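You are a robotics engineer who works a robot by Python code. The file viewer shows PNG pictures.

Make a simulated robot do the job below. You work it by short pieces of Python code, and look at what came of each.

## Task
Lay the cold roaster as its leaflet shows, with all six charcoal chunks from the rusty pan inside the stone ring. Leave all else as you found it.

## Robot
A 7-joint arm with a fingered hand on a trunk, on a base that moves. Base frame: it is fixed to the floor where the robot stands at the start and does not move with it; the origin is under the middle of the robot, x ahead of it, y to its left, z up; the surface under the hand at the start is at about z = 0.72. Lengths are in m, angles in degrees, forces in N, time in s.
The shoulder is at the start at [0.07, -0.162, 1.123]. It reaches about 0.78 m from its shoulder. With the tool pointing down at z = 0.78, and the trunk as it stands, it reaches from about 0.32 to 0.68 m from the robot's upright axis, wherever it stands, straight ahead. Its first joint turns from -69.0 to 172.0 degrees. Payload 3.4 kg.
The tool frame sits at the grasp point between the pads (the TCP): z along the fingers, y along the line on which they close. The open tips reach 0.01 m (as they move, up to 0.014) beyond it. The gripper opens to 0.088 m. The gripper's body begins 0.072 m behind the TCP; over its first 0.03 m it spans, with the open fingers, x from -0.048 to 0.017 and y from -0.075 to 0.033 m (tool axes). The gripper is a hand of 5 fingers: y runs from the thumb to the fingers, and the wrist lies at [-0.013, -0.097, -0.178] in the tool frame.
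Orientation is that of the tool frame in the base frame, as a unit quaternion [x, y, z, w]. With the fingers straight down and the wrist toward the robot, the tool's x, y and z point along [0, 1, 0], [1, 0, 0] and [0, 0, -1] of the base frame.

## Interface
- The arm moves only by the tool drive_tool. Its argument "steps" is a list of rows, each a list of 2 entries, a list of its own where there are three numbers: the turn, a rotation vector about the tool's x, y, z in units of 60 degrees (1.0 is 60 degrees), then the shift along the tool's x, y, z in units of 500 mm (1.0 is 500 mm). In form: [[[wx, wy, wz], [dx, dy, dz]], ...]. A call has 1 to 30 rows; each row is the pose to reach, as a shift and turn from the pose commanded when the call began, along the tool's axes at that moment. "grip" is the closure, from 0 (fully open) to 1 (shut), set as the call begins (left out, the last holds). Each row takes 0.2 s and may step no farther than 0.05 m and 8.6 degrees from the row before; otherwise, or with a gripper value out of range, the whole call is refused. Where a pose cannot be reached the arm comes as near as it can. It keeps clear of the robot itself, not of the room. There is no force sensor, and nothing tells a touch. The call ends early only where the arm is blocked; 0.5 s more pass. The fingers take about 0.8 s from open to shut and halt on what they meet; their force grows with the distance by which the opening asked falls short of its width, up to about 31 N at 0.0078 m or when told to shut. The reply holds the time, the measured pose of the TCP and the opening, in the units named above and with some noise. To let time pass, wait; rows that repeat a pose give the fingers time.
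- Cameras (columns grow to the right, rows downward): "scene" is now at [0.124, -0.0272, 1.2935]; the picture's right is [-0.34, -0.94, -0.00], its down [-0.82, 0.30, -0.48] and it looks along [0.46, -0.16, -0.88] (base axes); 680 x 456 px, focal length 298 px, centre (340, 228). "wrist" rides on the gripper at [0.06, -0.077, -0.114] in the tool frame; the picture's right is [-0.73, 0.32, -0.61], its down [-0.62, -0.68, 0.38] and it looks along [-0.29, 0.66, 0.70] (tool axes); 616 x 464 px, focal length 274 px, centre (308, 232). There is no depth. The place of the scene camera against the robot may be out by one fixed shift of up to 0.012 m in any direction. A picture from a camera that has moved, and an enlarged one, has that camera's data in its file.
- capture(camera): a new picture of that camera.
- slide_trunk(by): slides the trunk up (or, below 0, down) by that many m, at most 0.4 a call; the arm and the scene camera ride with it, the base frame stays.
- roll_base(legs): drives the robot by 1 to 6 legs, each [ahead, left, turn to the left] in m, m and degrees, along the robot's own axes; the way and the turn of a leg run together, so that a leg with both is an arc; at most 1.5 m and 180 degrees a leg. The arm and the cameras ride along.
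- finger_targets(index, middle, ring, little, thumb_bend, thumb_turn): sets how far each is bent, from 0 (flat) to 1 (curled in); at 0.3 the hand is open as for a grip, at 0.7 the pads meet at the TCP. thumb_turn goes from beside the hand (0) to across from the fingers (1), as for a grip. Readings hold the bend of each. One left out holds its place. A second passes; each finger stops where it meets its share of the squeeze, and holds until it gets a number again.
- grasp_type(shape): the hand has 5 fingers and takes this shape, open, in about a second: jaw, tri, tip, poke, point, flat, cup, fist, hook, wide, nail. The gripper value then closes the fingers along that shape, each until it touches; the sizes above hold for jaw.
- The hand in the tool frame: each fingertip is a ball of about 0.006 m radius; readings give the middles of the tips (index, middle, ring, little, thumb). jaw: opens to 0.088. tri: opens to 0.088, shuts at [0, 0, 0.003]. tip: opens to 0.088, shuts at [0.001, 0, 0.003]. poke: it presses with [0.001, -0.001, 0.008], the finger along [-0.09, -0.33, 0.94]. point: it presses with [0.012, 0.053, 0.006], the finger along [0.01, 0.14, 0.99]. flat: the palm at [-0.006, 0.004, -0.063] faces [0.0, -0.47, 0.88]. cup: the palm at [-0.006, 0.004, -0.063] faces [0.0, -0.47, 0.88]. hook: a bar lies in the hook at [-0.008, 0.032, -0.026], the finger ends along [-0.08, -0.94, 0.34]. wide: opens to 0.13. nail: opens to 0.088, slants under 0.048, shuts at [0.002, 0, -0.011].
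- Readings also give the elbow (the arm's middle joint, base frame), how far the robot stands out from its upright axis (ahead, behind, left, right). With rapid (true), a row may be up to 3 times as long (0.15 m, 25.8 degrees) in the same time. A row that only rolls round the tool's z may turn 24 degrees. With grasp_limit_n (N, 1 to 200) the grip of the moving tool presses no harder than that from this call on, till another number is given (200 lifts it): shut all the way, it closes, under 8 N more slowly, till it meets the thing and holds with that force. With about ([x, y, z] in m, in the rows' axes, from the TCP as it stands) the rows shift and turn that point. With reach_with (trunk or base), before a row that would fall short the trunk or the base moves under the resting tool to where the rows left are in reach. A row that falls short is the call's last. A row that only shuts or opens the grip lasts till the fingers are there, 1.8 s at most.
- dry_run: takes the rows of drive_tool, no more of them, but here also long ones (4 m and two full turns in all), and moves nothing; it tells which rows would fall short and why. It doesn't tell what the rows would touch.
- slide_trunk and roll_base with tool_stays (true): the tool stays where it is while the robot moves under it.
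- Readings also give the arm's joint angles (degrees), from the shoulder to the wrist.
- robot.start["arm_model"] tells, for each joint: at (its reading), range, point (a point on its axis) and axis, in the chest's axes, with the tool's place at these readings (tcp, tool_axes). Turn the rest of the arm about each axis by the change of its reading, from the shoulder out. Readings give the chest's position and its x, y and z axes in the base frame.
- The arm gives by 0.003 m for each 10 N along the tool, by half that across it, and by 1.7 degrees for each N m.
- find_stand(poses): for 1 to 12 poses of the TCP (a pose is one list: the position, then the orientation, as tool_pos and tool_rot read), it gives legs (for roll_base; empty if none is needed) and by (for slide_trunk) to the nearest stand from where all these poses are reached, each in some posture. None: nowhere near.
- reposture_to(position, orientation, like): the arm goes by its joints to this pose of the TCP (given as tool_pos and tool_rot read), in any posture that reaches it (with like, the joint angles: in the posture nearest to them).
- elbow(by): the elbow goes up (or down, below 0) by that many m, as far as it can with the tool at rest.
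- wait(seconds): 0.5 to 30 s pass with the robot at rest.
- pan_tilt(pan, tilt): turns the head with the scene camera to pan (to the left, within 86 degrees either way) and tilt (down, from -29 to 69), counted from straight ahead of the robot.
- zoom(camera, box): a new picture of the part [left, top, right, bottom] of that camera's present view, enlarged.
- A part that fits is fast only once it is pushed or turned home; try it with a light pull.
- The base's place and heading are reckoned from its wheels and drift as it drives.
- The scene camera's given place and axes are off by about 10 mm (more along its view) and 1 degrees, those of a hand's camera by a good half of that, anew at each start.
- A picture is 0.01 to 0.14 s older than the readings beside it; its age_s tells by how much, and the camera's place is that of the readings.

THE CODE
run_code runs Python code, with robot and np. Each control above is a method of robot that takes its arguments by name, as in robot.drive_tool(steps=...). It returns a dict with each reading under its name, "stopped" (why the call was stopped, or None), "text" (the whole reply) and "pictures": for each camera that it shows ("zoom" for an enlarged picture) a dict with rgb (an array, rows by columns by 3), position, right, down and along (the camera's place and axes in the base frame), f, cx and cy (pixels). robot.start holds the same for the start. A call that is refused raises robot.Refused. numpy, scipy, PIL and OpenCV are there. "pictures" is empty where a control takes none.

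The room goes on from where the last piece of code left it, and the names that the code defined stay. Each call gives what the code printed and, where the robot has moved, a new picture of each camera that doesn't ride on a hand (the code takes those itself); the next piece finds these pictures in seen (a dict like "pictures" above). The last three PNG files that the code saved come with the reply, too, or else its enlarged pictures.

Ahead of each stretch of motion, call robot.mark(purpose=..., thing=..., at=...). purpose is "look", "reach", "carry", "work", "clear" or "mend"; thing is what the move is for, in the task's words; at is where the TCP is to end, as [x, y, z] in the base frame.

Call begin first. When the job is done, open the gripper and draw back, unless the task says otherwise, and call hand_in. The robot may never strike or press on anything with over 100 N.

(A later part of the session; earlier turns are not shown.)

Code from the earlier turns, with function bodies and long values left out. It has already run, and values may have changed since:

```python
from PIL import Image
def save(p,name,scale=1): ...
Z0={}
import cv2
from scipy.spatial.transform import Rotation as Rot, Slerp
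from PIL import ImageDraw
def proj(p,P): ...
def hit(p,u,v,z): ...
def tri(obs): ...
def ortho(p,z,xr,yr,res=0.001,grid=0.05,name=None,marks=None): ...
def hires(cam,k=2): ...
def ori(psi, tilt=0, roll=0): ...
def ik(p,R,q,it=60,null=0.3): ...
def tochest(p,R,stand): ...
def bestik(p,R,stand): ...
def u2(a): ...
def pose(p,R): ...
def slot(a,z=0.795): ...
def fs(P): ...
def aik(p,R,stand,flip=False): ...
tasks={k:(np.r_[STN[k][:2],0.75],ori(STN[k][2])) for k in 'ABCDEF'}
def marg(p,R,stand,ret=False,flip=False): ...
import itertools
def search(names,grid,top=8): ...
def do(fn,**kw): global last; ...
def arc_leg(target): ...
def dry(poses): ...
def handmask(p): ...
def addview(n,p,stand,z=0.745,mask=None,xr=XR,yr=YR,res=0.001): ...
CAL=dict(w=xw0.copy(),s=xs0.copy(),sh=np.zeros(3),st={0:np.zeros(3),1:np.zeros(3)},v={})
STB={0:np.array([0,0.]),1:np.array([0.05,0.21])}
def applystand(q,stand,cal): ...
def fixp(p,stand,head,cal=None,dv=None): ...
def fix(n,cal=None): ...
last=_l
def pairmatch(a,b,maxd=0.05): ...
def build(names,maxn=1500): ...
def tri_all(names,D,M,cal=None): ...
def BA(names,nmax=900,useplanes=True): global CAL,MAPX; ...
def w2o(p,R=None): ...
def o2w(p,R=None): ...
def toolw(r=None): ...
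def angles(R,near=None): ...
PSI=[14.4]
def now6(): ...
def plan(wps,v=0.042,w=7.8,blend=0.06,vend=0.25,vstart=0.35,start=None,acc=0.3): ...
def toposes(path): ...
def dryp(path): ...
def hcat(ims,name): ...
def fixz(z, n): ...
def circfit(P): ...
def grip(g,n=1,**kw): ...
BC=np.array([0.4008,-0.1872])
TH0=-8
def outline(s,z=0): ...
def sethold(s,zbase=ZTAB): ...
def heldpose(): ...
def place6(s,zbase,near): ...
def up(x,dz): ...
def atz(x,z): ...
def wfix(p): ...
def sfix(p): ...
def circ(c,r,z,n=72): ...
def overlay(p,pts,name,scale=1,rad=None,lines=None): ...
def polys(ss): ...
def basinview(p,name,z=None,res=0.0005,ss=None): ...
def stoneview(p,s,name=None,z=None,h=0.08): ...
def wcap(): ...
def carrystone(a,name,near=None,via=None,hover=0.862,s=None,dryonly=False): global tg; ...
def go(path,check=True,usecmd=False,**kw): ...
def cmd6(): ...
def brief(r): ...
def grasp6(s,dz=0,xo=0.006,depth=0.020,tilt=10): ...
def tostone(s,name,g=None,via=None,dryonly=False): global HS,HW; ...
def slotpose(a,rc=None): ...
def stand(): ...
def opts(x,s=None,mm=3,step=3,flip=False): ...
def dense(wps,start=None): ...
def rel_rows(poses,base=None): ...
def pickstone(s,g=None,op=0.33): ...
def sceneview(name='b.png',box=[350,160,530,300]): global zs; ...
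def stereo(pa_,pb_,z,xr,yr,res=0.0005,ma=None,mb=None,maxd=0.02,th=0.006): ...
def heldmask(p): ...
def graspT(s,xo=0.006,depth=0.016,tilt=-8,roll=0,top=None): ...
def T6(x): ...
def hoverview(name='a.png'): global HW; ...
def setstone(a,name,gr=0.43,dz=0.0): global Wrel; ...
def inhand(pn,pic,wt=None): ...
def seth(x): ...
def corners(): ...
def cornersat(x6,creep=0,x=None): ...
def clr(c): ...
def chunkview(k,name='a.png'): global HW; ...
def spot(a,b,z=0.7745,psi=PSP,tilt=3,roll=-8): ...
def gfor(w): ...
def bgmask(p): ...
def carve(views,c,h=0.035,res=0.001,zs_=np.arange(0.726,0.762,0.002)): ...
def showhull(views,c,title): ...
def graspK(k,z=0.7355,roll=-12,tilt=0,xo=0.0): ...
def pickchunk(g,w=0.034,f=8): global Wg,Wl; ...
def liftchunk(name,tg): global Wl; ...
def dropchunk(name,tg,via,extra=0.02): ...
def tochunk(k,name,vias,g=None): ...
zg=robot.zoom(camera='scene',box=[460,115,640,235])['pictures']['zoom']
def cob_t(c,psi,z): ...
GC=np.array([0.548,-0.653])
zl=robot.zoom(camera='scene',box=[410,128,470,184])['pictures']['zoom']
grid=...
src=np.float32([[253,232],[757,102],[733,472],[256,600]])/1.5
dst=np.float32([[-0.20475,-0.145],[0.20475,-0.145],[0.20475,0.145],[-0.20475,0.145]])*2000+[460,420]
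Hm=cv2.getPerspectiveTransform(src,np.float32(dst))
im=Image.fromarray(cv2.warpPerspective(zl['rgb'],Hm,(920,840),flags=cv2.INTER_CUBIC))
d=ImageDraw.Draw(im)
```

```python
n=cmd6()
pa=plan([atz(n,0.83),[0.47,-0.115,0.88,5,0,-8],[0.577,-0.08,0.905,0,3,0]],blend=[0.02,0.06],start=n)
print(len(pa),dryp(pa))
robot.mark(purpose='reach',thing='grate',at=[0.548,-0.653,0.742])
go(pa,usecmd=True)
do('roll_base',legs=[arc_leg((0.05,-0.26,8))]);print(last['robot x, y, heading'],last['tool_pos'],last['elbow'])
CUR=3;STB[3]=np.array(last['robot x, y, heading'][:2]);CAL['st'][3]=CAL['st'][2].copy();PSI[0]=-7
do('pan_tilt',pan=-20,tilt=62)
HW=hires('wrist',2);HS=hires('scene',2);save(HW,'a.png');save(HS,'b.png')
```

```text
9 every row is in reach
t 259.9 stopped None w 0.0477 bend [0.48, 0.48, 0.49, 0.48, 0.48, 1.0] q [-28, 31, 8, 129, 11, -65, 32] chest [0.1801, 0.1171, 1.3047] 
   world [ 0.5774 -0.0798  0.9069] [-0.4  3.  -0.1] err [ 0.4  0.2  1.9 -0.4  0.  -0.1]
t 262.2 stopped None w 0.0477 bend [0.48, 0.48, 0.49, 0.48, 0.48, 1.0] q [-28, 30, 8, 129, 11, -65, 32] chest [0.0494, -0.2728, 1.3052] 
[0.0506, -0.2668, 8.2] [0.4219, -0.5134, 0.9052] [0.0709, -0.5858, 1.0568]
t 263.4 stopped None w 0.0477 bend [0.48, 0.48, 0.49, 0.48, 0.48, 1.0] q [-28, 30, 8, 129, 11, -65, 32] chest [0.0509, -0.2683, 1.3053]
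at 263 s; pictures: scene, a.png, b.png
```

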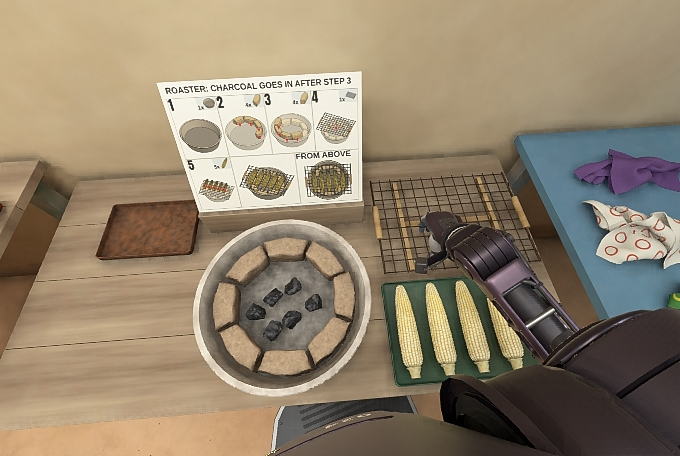

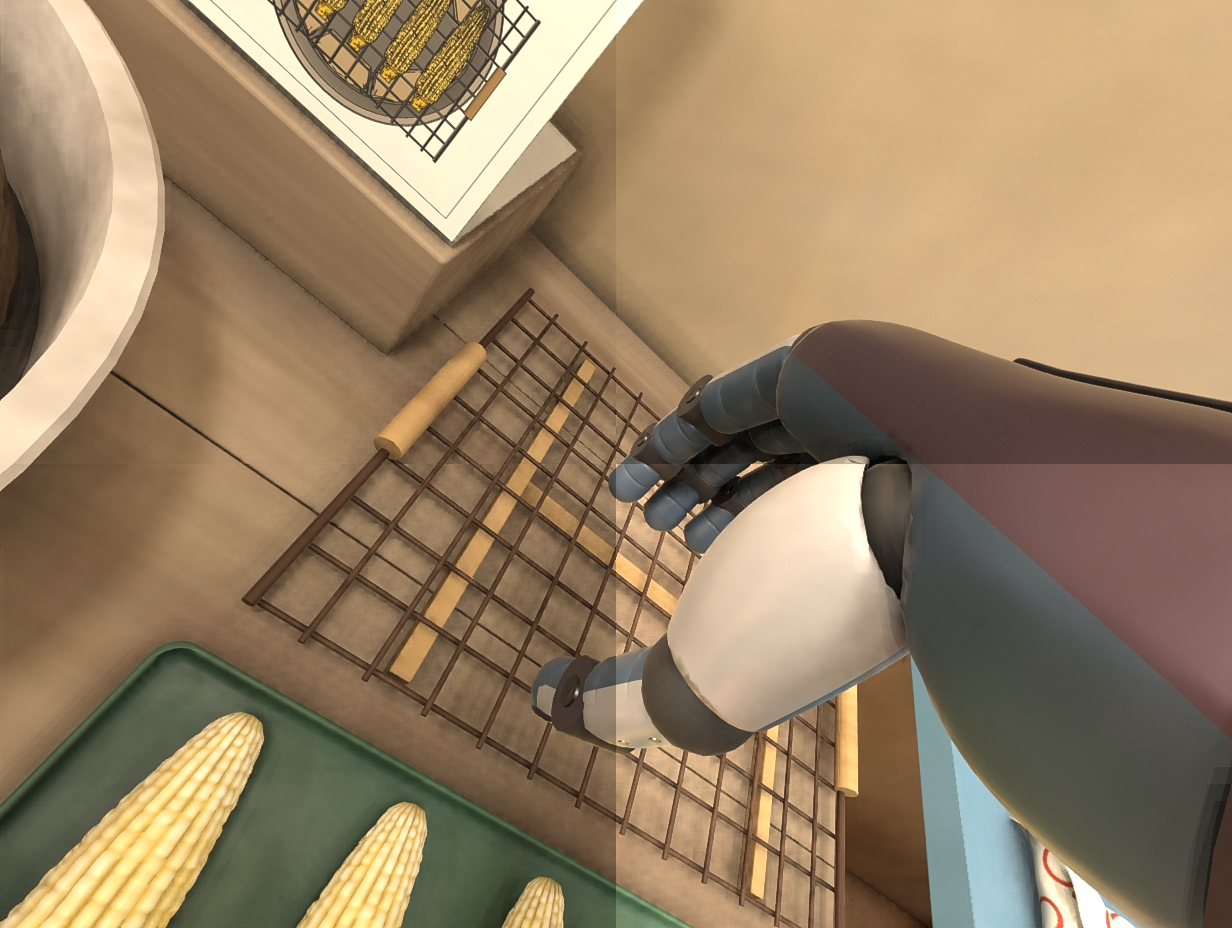

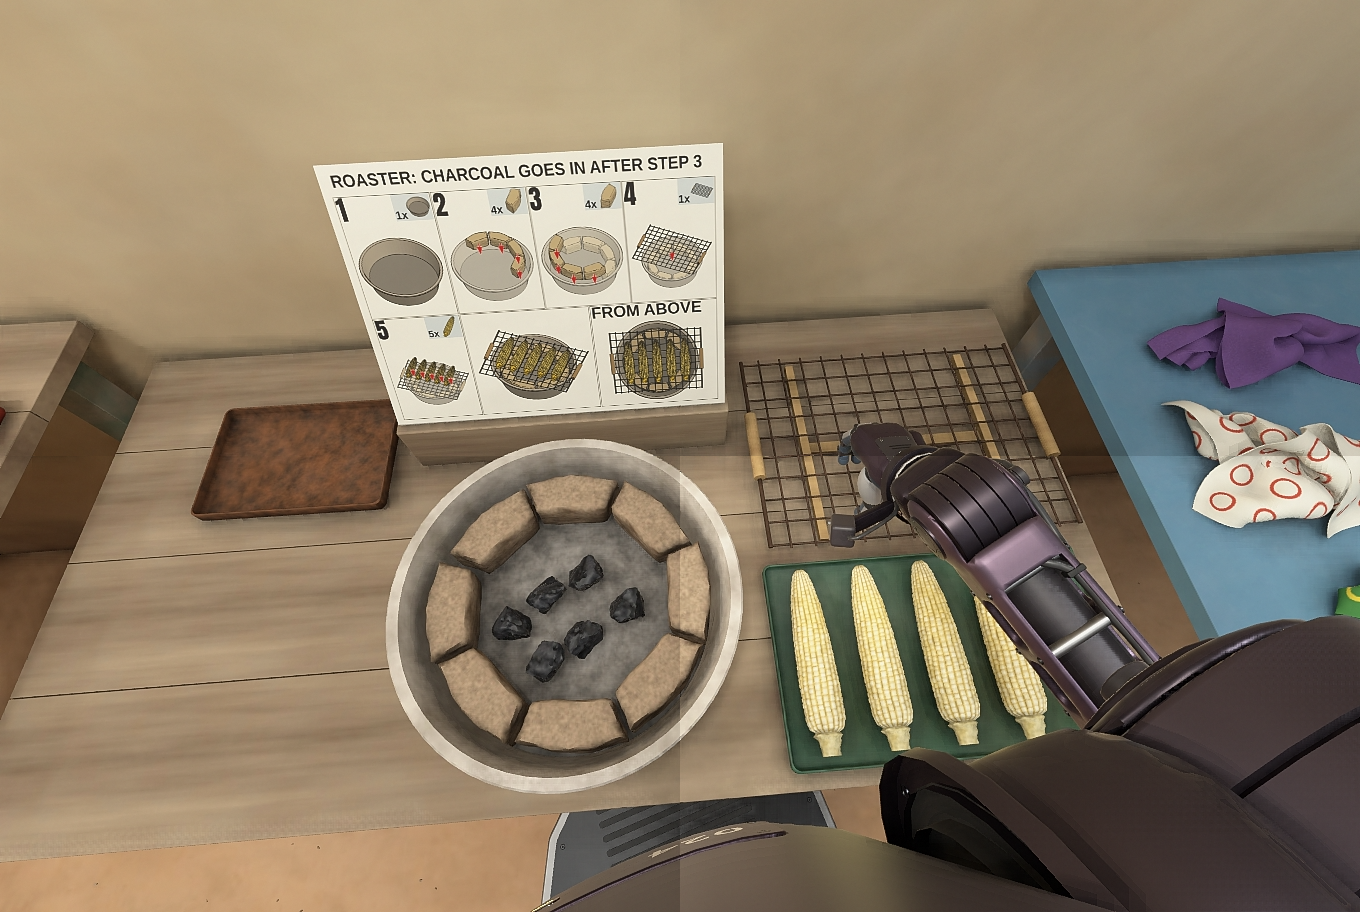

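```python
addview('W10',HW,3,z=0.745,xr=(0.15,0.85),yr=(-0.9,-0.2));addview('S8',HS,3,z=0.745,xr=(0.15,0.9),yr=(-0.9,0.45))
names=['W0','S0','S1','W2','S3','W4','S5','W9','S7','W10','S8']
T_,D_,M_=build(names);print(dict(zip(names,M_.sum(0))))
TT,XX,MM=BA(names,nmax=1000)
a,b=fix('W10'),fix('S8')
for nm,u,v in (('nearleft rod end',(250,601),(768,545)),('far left',(530,291),(741,363)),('w2 near',(303,641),(790,545)),):
    print(nm,tri([(a,*u),(b,*v)]))
hcat([ortho(a,0.745,(0.38,0.74),(-0.75,-0.40),0.0005),ortho(b,0.745,(0.38,0.74),(-0.75,-0.40),0.0005)],'a.png')
ortho(b,0.811,(BC[0]-0.22,BC[0]+0.22),(BC[1]-0.22,BC[1]+0.22),0.0005,grid=None,name='b.png',marks=polys([slotpose(TH0+45*k,0.144) for k in range(8)]))
```

```text
{'W0': np.int64(1311), 'S0': np.int64(1845), 'S1': np.int64(1911), 'W2': np.int64(501), 'S3': np.int64(1628), 'W4': np.int64(287), 'S5': np.int64(1482), 'W9': np.int64(331), 'S7': np.int64(949), 'W10': np.int64(110), 'S8': np.int64(713)}
w [-0.17 -0.14  0.22 -0.62  0.1   5.61] sd [0.08 0.09 0.1  1.01 0.83 1.13]
s [ 0.67 -0.03  0.68  0.54 -5.11 16.99] sh [7.4 0.9 2.2]
stand 1 [-0.27 -4.39  0.47]
stand 2 [-2.2  -1.7   0.44]
stand 3 [1.26 4.66 0.12]
W0 1311 [ 0.04 -0.03 -0.02  0.22  0.44  0.24]
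S0 1845 [-0.    0.01  0.03 -0.21  0.29  0.02]
S1 1911 [ 0.01  0.04  0.   -0.19  0.11  0.45]
W2 501 [ 0.   -0.03  0.1  -0.12 -0.21  0.19]
S3 1628 [-0.01 -0.02 -0.    0.28 -0.35 -0.16]
W4 287 [ 0.02  0.02 -0.04 -0.35 -0.02  0.11]
S5 1482 [ 0.03  0.   -0.01  0.03  0.12 -0.23]
W9 331 [-0.04 -0.02 -0.01 -0.05 -0.16 -0.01]
S7 949 [ 0.02  0.01 -0.01  0.17  0.03  0.03]
W10 110 [-0.02  0.05 -0.03  0.28 -0.05 -0.4 ]
S8 713 [-0.05 -0.05 -0.01 -0.07 -0.21 -0.05]
tracks 3577 2985 0.00040756473042536295
floor 856 0.7616
top 314 0.7729
table 30 0.7214
nearleft rod end (array([ 0.43463227, -0.43750064,  0.73073604]), [array([ 1.6, -3.5]), array([0.5, 1.1])])
far left (array([ 0.72006426, -0.47646774,  0.74182479]), [array([0.6, 0.1]), array([-0.3,  0.2])])
w2 near (array([ 0.42660888, -0.46408507,  0.73655193]), [array([ 0.9, -3.9]), array([0.7, 1.1])])
at 263 s; pictures: a.png, b.png
```

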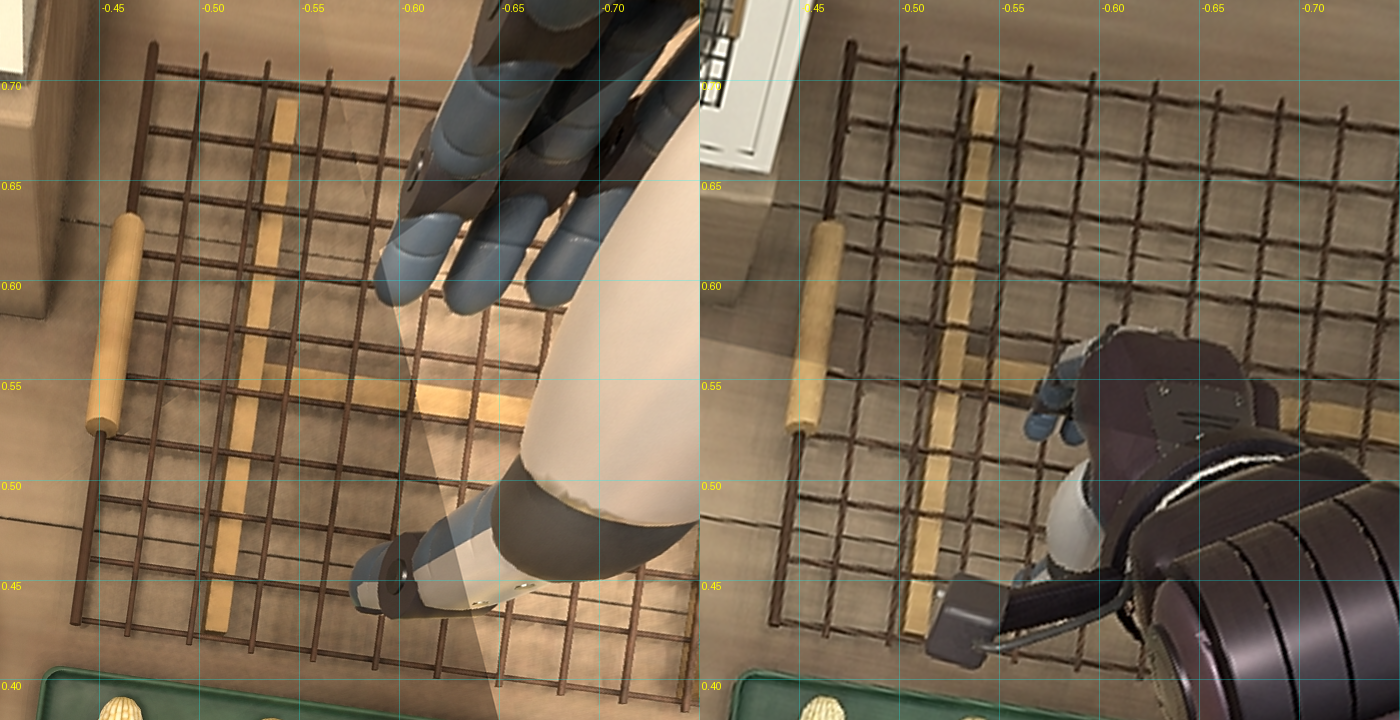

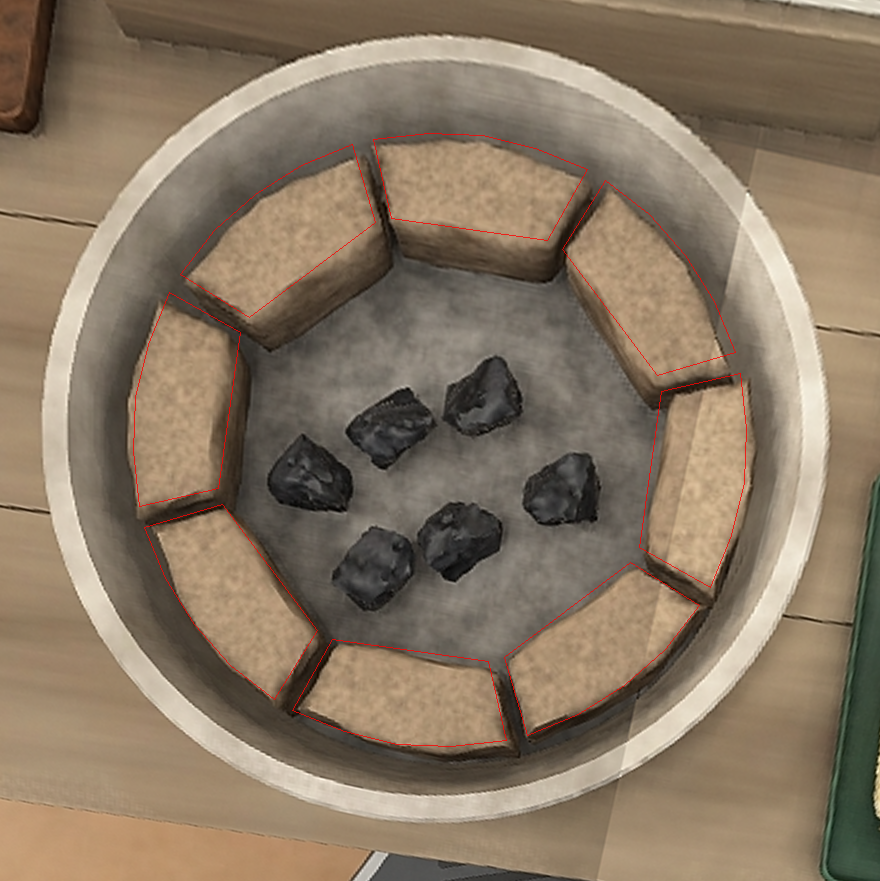

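```python
from scipy.optimize import minimize
from scipy.ndimage import map_coordinates
def wires(x,step=0.004):
    cx,cy,th,zl_,zt_,pit=x;e1=np.r_[u2(th),0];e2=np.r_[u2(th+90),0];c=np.array([cx,cy,0.])
    Lw=[c+e1*(i-4.5)*pit+e2*t[:,None]+[0,0,zl_] for i in range(10) for t in [np.arange(-0.19,0.19,step)]]
    Tw=[c+e2*(j-6.5)*pit+e1*t[:,None]+[0,0,zt_] for j in range(1,13) for t in [np.arange(-0.14,0.14,step)]]
    return Lw,Tw,e1,e2
def wirecost(x,views,rad=None):
    Lw,Tw,e1,e2=wires(x);tot=0
    for p,g,m in views:
        for P_,e in ((np.concatenate(Lw),e1),(np.concatenate(Tw),e2)):
            if rad: P_=P_[np.linalg.norm(P_[:,:2]-x[:2],axis=1)<rad]
            v=[];ok=np.ones(len(P_),bool)
            for o in (0,-0.0045,0.0045):
                uv=proj(p,P_+o*e)-0.5;v.append(map_coordinates(g,[uv[:,1],uv[:,0]],order=1,mode='nearest'));ok&=map_coordinates(m,[uv[:,1],uv[:,0]],order=0,cval=0)>0
            tot+=np.clip(v[0]-(v[1]+v[2])/2,-0.8,0.8)[ok].mean() if ok.sum()>20 else 0
    return tot
def prep(p,sig=1.0,mask=None):
    g=cv2.GaussianBlur(np.log(cv2.cvtColor(p['rgb'],cv2.COLOR_RGB2GRAY).astype(np.float32)+10),(0,0),sig)
    return p,g,(mask if mask is not None else handmask(p) if p.get('cam')=='wrist' else np.ones(g.shape,np.uint8))
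def fitgrate(x0,views,free=(0,1,2,3,4,5),rad=None):
    sc=np.array([.002,.002,.5,.002,.002,.0001])[list(free)]
    def f(d): x=np.array(x0,float);x[list(free)]+=d*sc;return wirecost(x,views,rad)
    s=minimize(f,np.zeros(len(free)),method='Nelder-Mead',options=dict(initial_simplex=np.r_[np.zeros((1,len(free))),np.eye(len(free))],xatol=0.02,fatol=1e-4,maxiter=600))
    x=np.array(x0,float);x[list(free)]+=s.x*sc;print(x.round(4),round(s.fun,3));return x
GV=[prep(fix('W10'),2),prep(fix('S8'),0.8),prep(fixz(Z0['grate'],'S0'),1.2),prep(fixp(dict(zg,cam='scene'),2,14.9),1.2)]
GX=fitgrate([0.548,-0.653,-7.4,0.742,0.745,0.0315],GV)
for v in GV: fitgrate(GX,[v],free=(0,1,2))
def graspG(GX,dz=0):
    psi=GX[2];return np.r_[GX[:2]-0.004*u2(psi+90),GX[3]-0.004+dz,psi,2,3]
gg=graspG(GX)
pa=plan([atz(gg,0.83),atz(gg,0.785)],blend=0.05);print(len(pa),dryp(np.r_[pa,[gg]]))
robot.mark(purpose='reach',thing='grate',at=[float(a) for a in gg[:3]])
go(pa,grasp_limit_n=200)
r=do('finger_targets',index=0.475,ring=0.475,thumb_bend=0.475,middle=1.0,little=1.0);print(r['fingertips'],r['shape'])
HW=hires('wrist',2);save(HW,'a.png')
zs=robot.zoom(camera='scene',box=[400,175,514,251])['pictures']['zoom'];save(zs,'b.png',1.5)
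```

```text
[ 0.5477 -0.6586 -7.7121  0.736   0.7377  0.032 ] -2.917
[ 0.548  -0.6586 -7.6785  0.736   0.7377  0.032 ] -0.589
[ 0.5477 -0.6587 -7.6868  0.736   0.7377  0.032 ] -0.58
[ 0.5475 -0.659  -7.7211  0.736   0.7377  0.032 ] -0.912
[ 0.5478 -0.6582 -7.727   0.736   0.7377  0.032 ] -0.868
9 every row is in reach
t 266.4 stopped None w 0.0477 bend [0.48, 0.48, 0.49, 0.48, 0.48, 1.0] q [3, 43, -6, 60, 53, -28, -4] chest [0.0511, -0.27, 1.3056] 
   world [ 0.5459 -0.6621  0.7855] [-7.6  1.9  2.9] err [-1.3  0.5  0.5  0.2 -0.1 -0.1]
t 267.7 stopped None w 0.0478 bend [0.47, 0.87, 0.47, 0.82, 0.51, 1.0] q [3, 43, -7, 60, 53, -28, -4] chest [0.0512, -0.27, 1.3056] 
[[0.0051, 0.0306, 0.0041], [-0.0076, -0.0157, -0.0261], [-0.0226, 0.0326, 0.0005], [-0.0264, -0.0136, -0.0241], [0.0001, -0.0316, 0.0026]] fingers
at 268 s; pictures: scene, a.png, b.png
```

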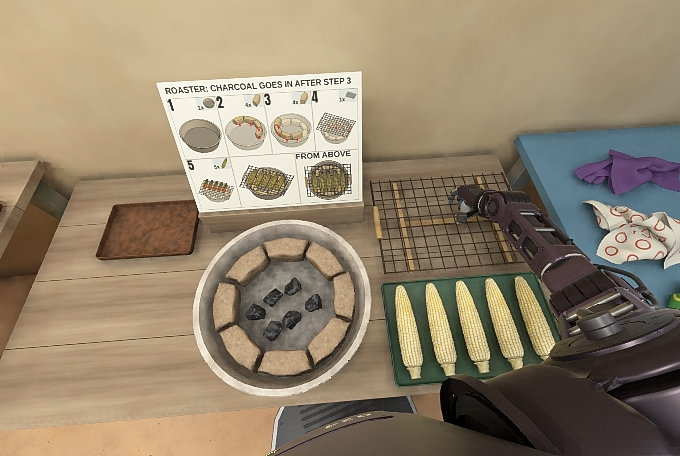

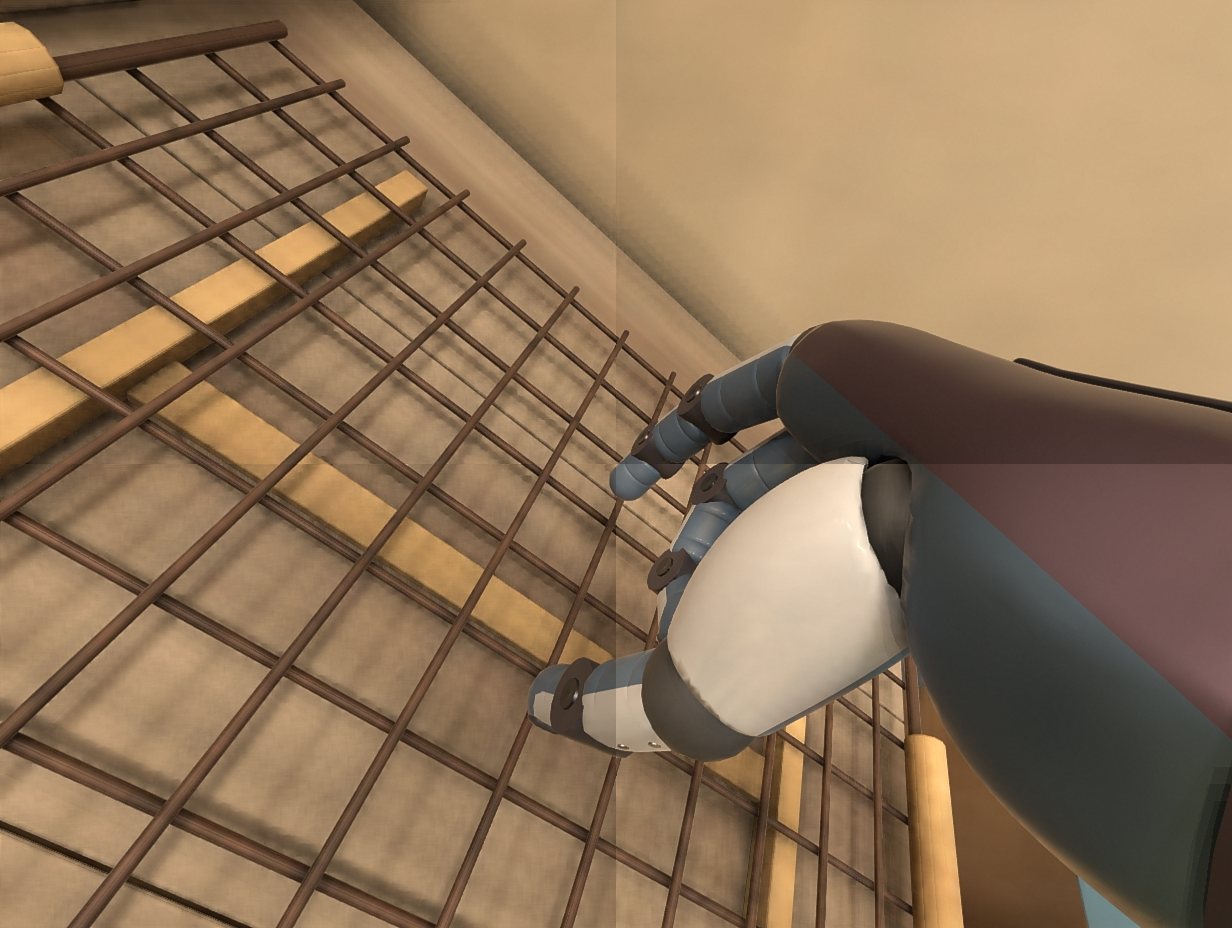

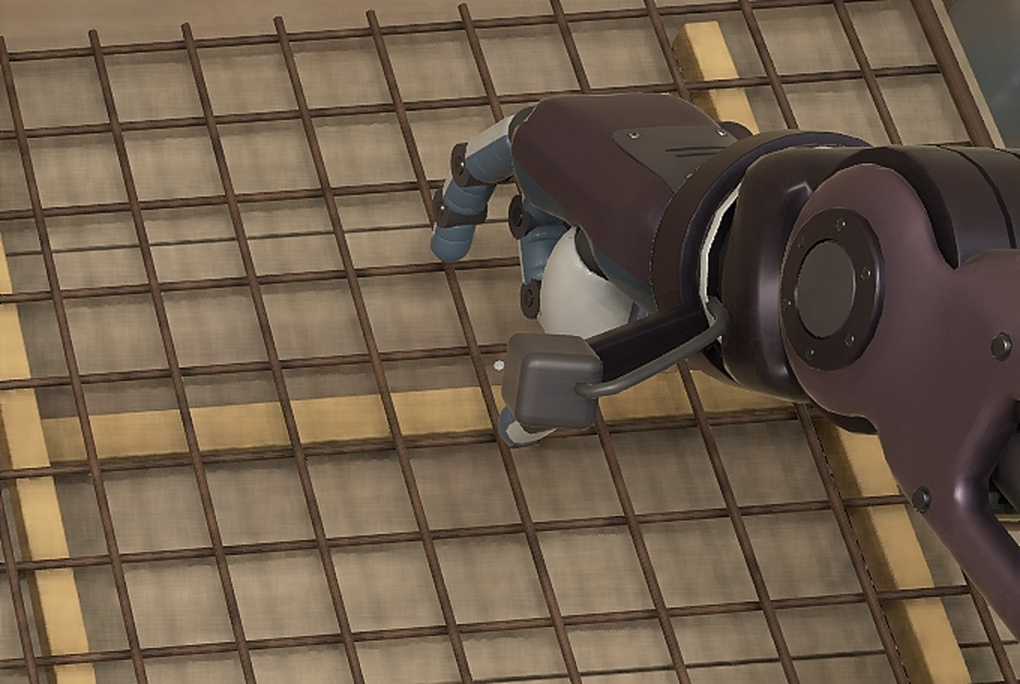

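```python
def hm2(p):
    m=handmask(p);H,W=m.shape;cv2.fillPoly(m,[(np.array([[640,540],[700,450],[760,500],[660,680]])*W/1232).astype(np.int32)],0);return m
wv=prep(wfix(HW),2.5,hm2(HW));sv=prep(sfix(zs),2.5)
G1=fitgrate(GX,[wv],free=(0,1,2,3,4));G1b=fitgrate(G1,[wv],free=(0,1,2),rad=0.09);G2=fitgrate(GX,[wv,sv],free=(0,1,2,3,4))
Lw,Tw,_,_=wires(G1,0.02)
p,R=toolw();tp=p+R.apply(last['fingertips'])
overlay(wfix(HW),tp,'a.png',rad=0.006,lines=Lw[4:6]+Tw[5:7])
overlay(sfix(zs),tp,'b.png',1.5,rad=0.006,lines=Lw[4:6]+Tw[5:7])
```

```text
[ 0.548  -0.659  -7.4725  0.7353  0.7369  0.032 ] -0.758
[ 0.548  -0.6591 -7.4484  0.7353  0.7369  0.032 ] -0.756
[ 0.5478 -0.6593 -7.5762  0.7355  0.7375  0.032 ] -1.23
at 268 s; pictures: a.png, b.png
```

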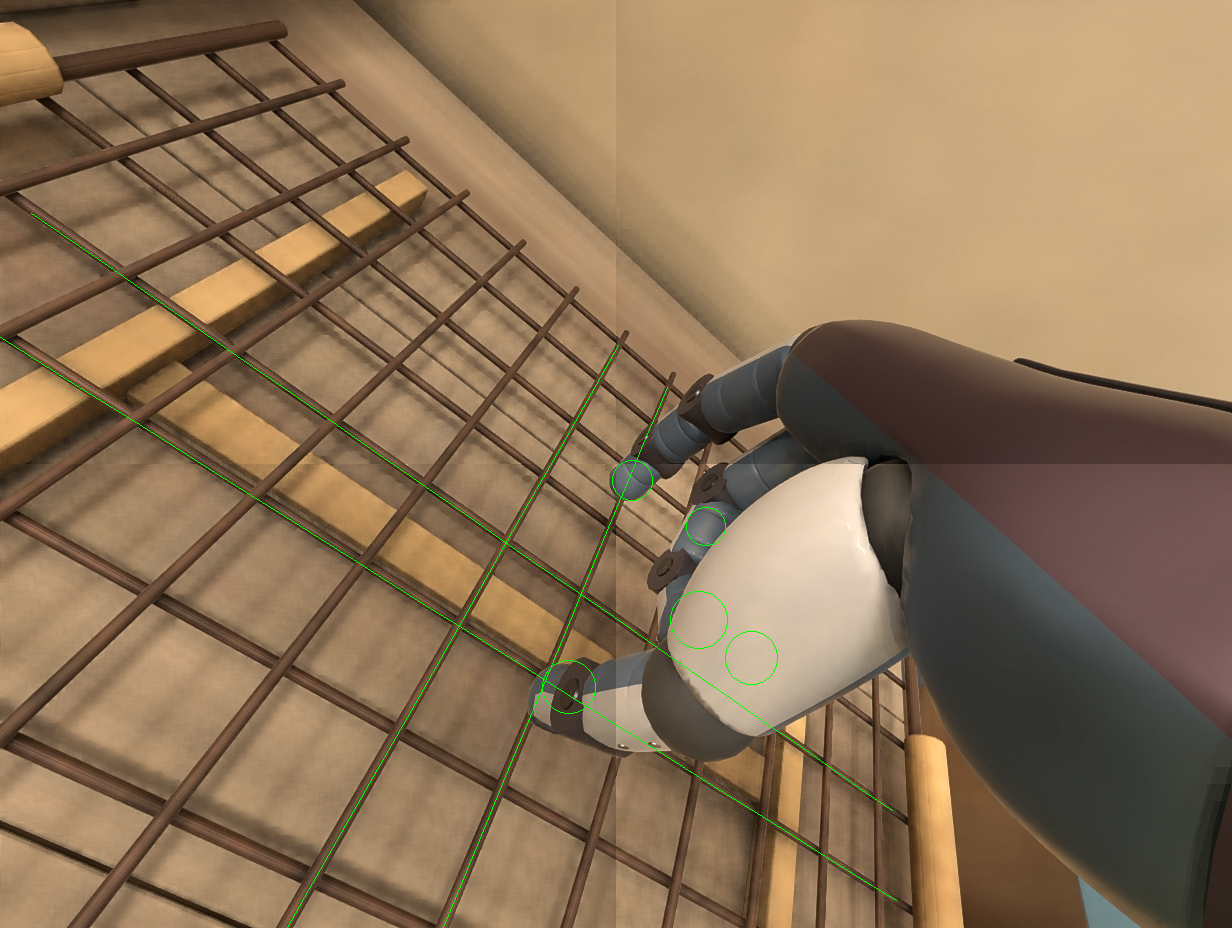

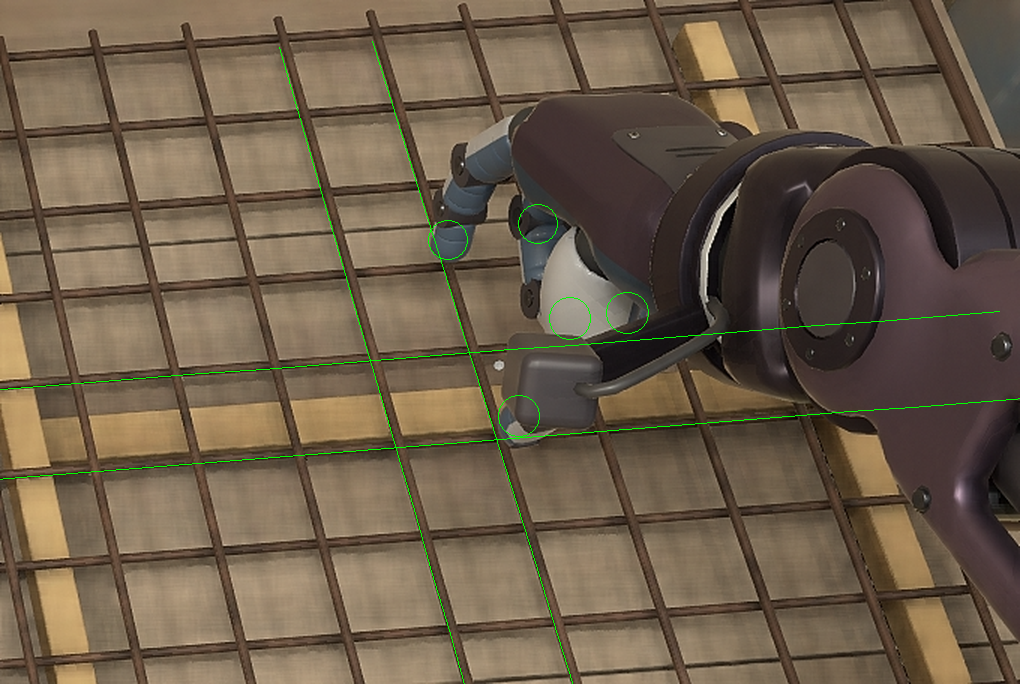

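```python
r=do('finger_targets',middle=0.0,little=0.0,thumb_bend=0.475);print(r['fingertips'])
GX=G2.copy();gg=graspG(GX,0.001);gg[4]=1.5
go(plan([atz(gg,0.750)],v=0.018,vend=0.15))
def tipsingrate(GX):
    p,R=toolw();tp=p+R.apply(last['fingertips'])-np.r_[GX[:2],GX[3]]
    return np.c_[tp[:,:2]@u2(GX[2]),tp[:,:2]@u2(GX[2]+90),tp[:,2]]
HW=hires('wrist',2);wv=prep(wfix(HW),3);G3=fitgrate(GX,[wv],free=(0,1,2,3,4))
print((tipsingrate(GX)*1e3).round(1));print((tipsingrate(G3)*1e3).round(1));save(HW,'a.png')
```

```text
t 269.0 stopped None w 0.0481 bend [0.47, 0.46, 0.47, 0.46, 0.48, 1.0] q [3, 43, -7, 60, 53, -28, -4] chest [0.0512, -0.27, 1.3056] 
[[0.0051, 0.0306, 0.0041], [-0.0073, 0.0319, 0.0047], [-0.0226, 0.0326, 0.0005], [-0.0354, 0.0348, -0.0105], [0.0001, -0.0316, 0.0026]]
t 270.5 stopped None w 0.0481 bend [0.47, 0.0, 0.47, 0.0, 0.5, 0.99] q [10, 39, -10, 45, 66, -23, -21] chest [0.0512, -0.2699, 1.3056] 
   world [ 0.547  -0.6636  0.7495] [-7.7  1.3  3.1] err [-0.3 -0.4 -0.5 -0.1 -0.2  0.1]
[ 0.5493 -0.6599 -7.5379  0.7365  0.7379  0.032 ] -0.791
[[ 30.5   0.8  10.9]
 [ 88.6 -14.6  31.9]
 [ 32.3 -27.   13.1]
 [ 63.2 -50.8  43.2]
 [-31.8  -4.1  10.7]]
[[ 28.9   1.2   9.9]
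 [ 87.1 -14.3  30.9]
 [ 30.8 -26.7  12.1]
 [ 61.6 -50.5  42.3]
 [-33.3  -3.7   9.7]]
at 270 s; pictures: scene, a.png
```

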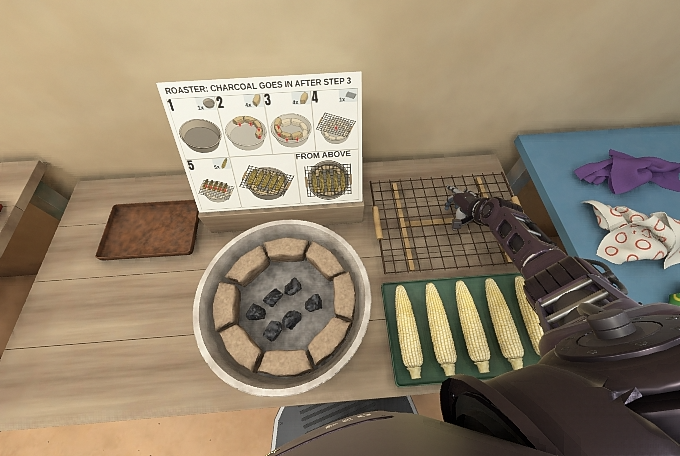

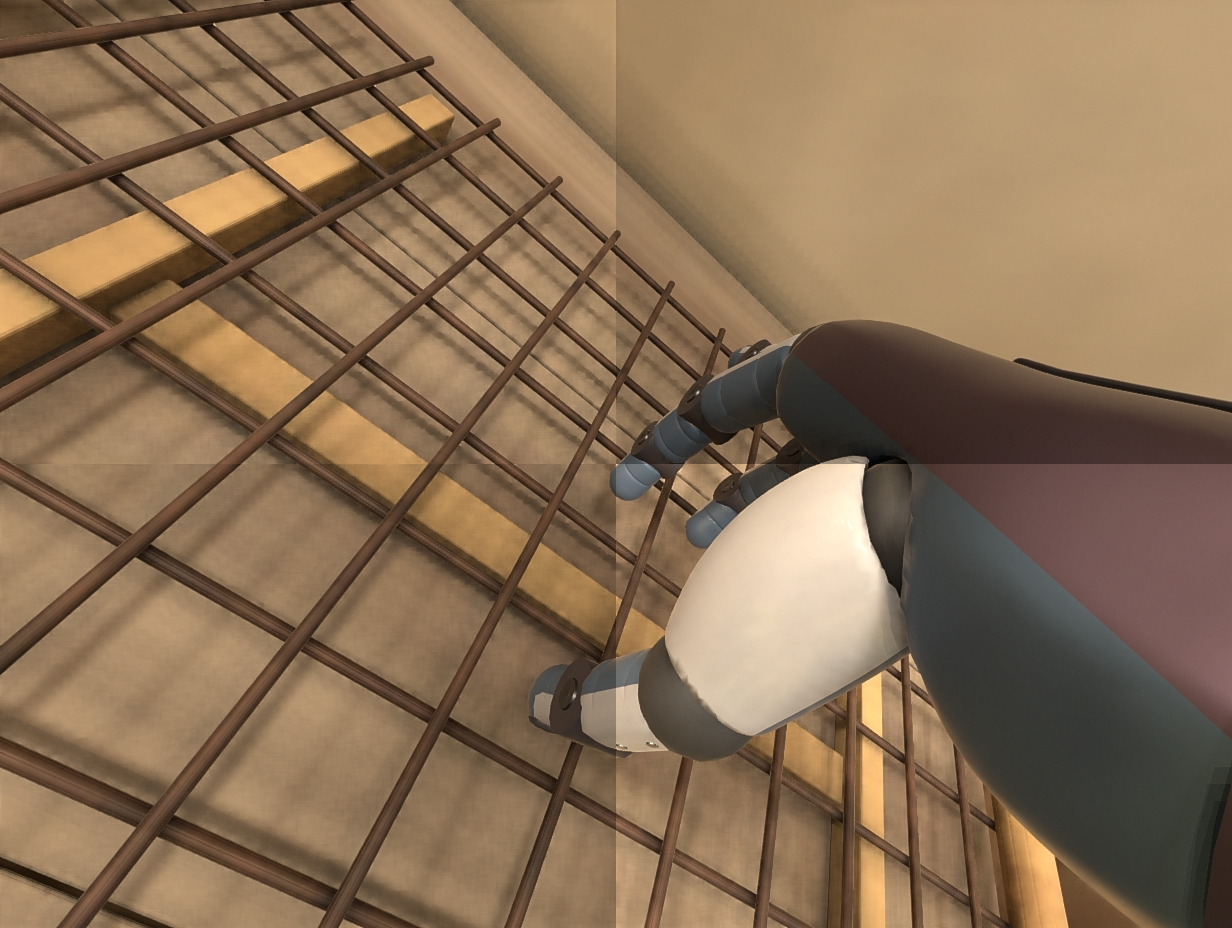

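```python
n=now6();t_=n.copy();t_[2]=0.7325;t_[:2]+=0.0005*u2(-7.5)
go(plan([t_],v=0.008,vend=0.3))
print((tipsingrate(GX)*1e3).round(1));Wa=wcap()
assert now6()[2]<0.7350
r=do('finger_targets',index=0.7,thumb_bend=0.7,ring=0.57);print(r['fingertips'])
HW=hires('wrist',2);wv=prep(wfix(HW),3);G3=fitgrate(GX,[wv],free=(0,1,2,3,4));print((tipsingrate(G3)*1e3).round(1))
save(Wa,'a.png',1.5);save(HW,'b.png')
```

```text
t 271.8 stopped None w 0.0481 bend [0.47, 0.0, 0.47, 0.0, 0.47, 0.99] q [14, 36, -9, 35, 76, -22, -36] chest [0.0513, -0.2699, 1.3056] 
   world [ 0.5472 -0.663   0.7342] [-7.6  1.4  3.2] err [-0.3  0.7  1.7  0.1  0.1  0.1]
[[ 30.6   1.5  -4.3]
 [ 88.8 -13.9  16.7]
 [ 32.5 -26.4  -2.2]
 [ 63.2 -49.2  28.3]
 [-31.6  -3.5  -4.7]]
t 273.9 stopped None w 0.0258 bend [0.45, 0.0, 0.53, 0.0, 0.71, 0.97] q [14, 36, -10, 36, 76, -22, -36] chest [0.0523, -0.2704, 1.3059] 
[[0.0083, 0.0287, 0.0065], [-0.0091, 0.0893, -0.0163], [-0.0234, 0.0246, 0.0023], [-0.0437, 0.0641, -0.0305], [0.0081, -0.0111, 0.0045]]
[ 0.5487 -0.6563 -7.1292  0.7324  0.7379  0.032 ] -0.081
[[ 29.3   2.3  -5.5]
 [ 89.3 -16.8  17.5]
 [ 24.9 -29.5  -3.2]
 [ 63.5 -52.   29.2]
 [-10.5   2.4  -4.3]]
at 274 s; pictures: scene, a.png, b.png
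```

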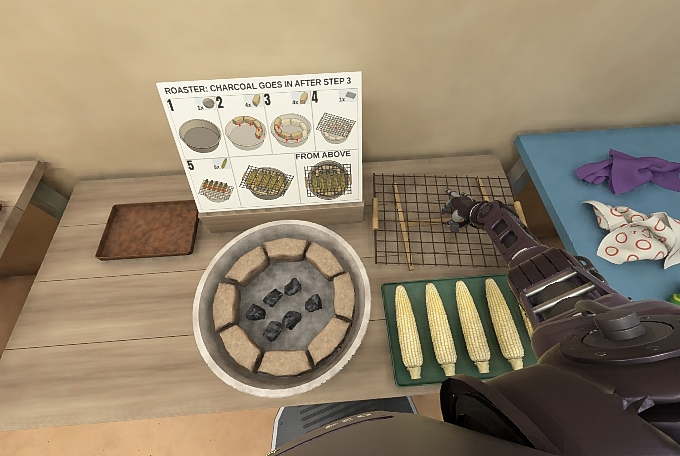

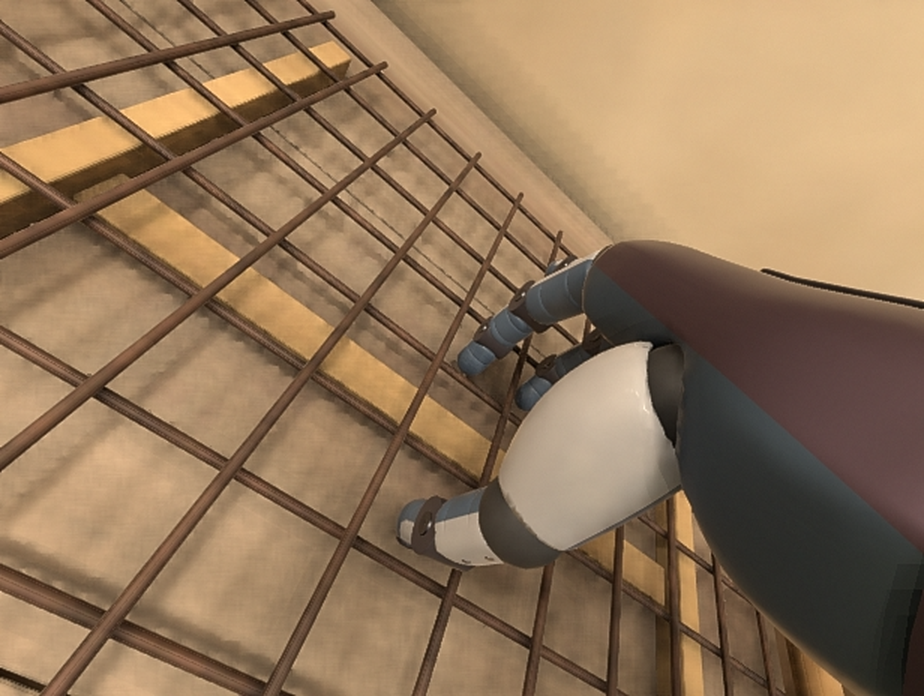

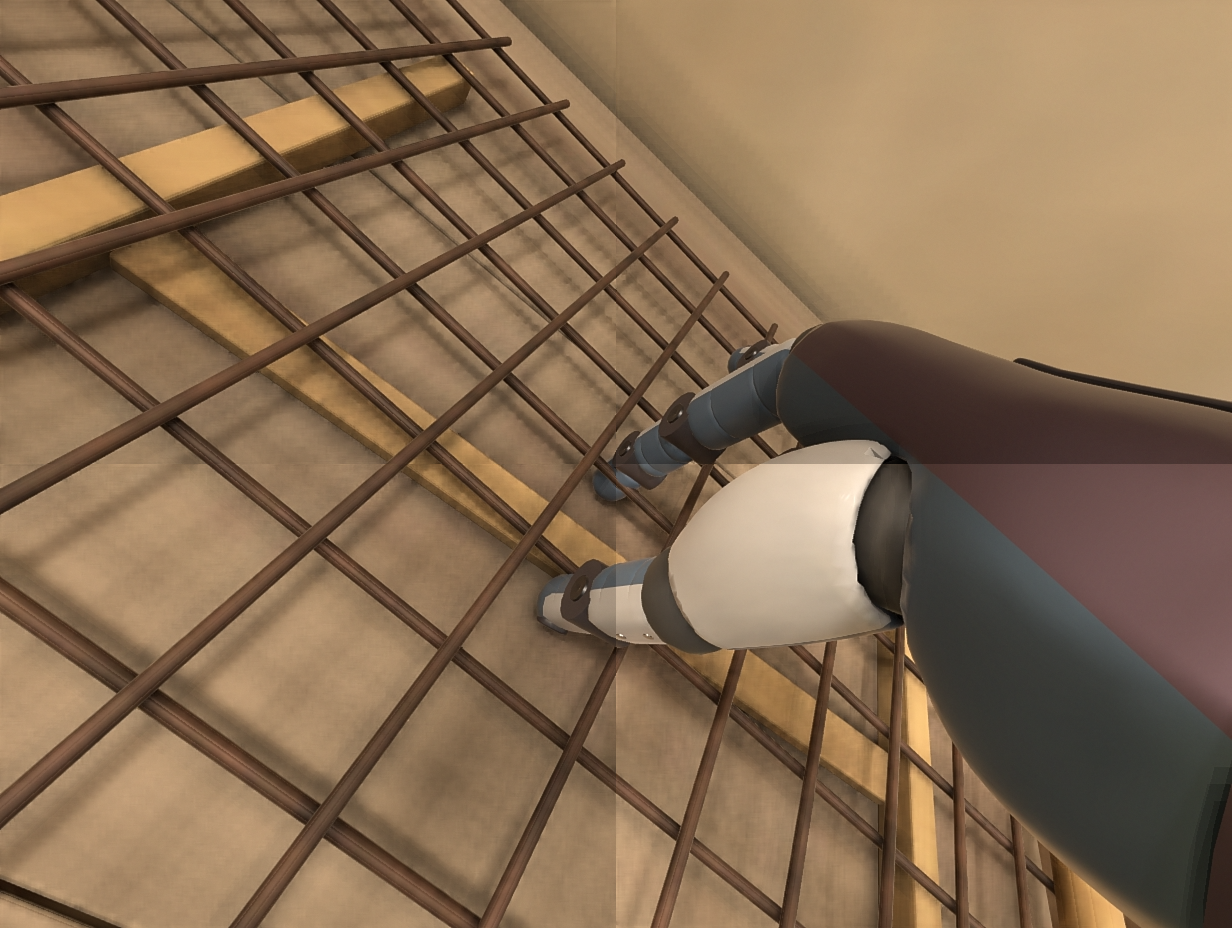

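```python
PIT=0.032
def wires6(x,step=0.004):
    R=Rot.from_euler('ZYX',x[3:6],degrees=True).as_matrix();e1,e2,e3=R.T;c=np.array(x[:3])
    Lw=[c+e1*(i-4.5)*PIT+e2*t[:,None] for i in range(10) for t in [np.arange(-0.192,0.193,step)]]
    Tw=[c+e3*0.002+e2*(j-6.5)*PIT+e1*t[:,None] for j in range(1,13) for t in [np.arange(-0.144,0.145,step)]]
    return Lw,Tw,e1,e2
def wcost6(x,views):
    Lw,Tw,e1,e2=wires6(x);tot=0
    for p,g,m in views:
        for P_,e in ((np.concatenate(Lw),e1),(np.concatenate(Tw),e2)):
            P_=P_[(P_-p['position'])@p['along']>0.03];v=[];ok=np.ones(len(P_),bool)
            for o in (0,-0.0055,0.0055):
                uv=proj(p,P_+o*e)-0.5;v.append(map_coordinates(g,[uv[:,1],uv[:,0]],order=1,mode='nearest'));ok&=map_coordinates(m,[uv[:,1],uv[:,0]],order=0,cval=0)>0
            tot+=np.clip(v[0]-(v[1]+v[2])/2,-0.8,0.8)[ok].mean() if ok.sum()>20 else 0
    return tot
def fit6(x0,views,sc=(.002,.002,.002,1,1,1),quiet=False):
    sc=np.array(sc);s=minimize(lambda d:wcost6(x0+d*sc,views),np.zeros(6),method='Nelder-Mead',options=dict(initial_simplex=np.r_[np.zeros((1,6)),np.eye(6)],xatol=0.03,fatol=2e-4,maxiter=500))
    x=x0+s.x*sc
    if not quiet: print(x.round(4),round(s.fun,3))
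    return x,s.fun
zs=robot.zoom(camera='scene',box=[360,160,550,287])['pictures']['zoom'];save(zs,'a.png',1.8)
```

```text
at 274 s; pictures: a.png
```

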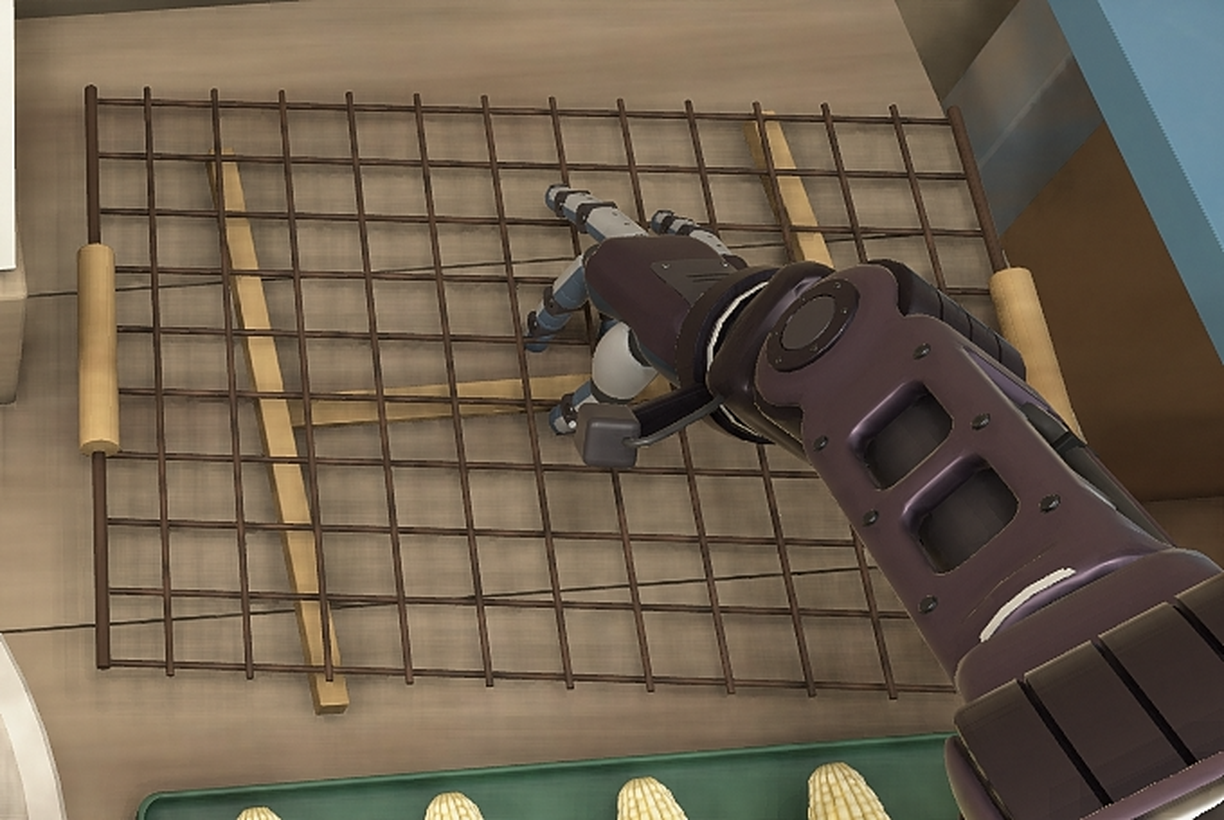

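```python
cz_=sfix(zs);k=[hit(cz_,u/1.8,v/1.8,0.739) for u,v in ((91,101),(103,664),(956,122))]
e1=k[0]-k[1];th=np.degrees(np.arctan2(e1[1],e1[0]));c=(k[1]+k[2])/2;print(c,th)
wv=prep(wfix(HW),3);sv=prep(cz_,1.2)
x6,_=fit6(np.r_[c[:2],0.737,th,0,0],[sv],sc=(.002,.002,.001,0.7,.3,.3));x6,_=fit6(x6,[wv,sv]);x6,_=fit6(x6,[wv,sv])
def tips6(x):
    p,R=toolw();return Rot.from_euler('ZYX',x[3:6],degrees=True).inv().apply(p+R.apply(last['fingertips'])-x[:3])
print((tips6(x6)*1e3).round(1))
Lw,Tw,_,_=wires6(x6,0.016);overlay(wfix(HW),[],'a.png',lines=Lw[4:6]+Tw[5:7])
zf=robot.zoom(camera='wrist',box=[250,200,380,340])['pictures']['zoom'];save(zf,'b.png',1.6)
```

```text
[ 0.552863   -0.65677266  0.739     ] -14.511307968877945
[  0.5542  -0.6565   0.7361 -14.5055   0.0446  -0.0912] -0.675
[ 5.55200e-01 -6.57000e-01  7.36500e-01 -1.44881e+01 -1.05400e-01
  1.37000e-02] -1.439
[ 5.5520e-01 -6.5700e-01  7.3640e-01 -1.4495e+01 -1.6830e-01  9.0000e-03] -1.439
[[ 22.2   5.2  -9.6]
 [ 84.2  -6.1  13.2]
 [ 21.9 -27.   -7.3]
 [ 63.2 -44.3  25. ]
 [-17.3   0.1  -8.3]]
at 274 s; pictures: a.png, b.png
```

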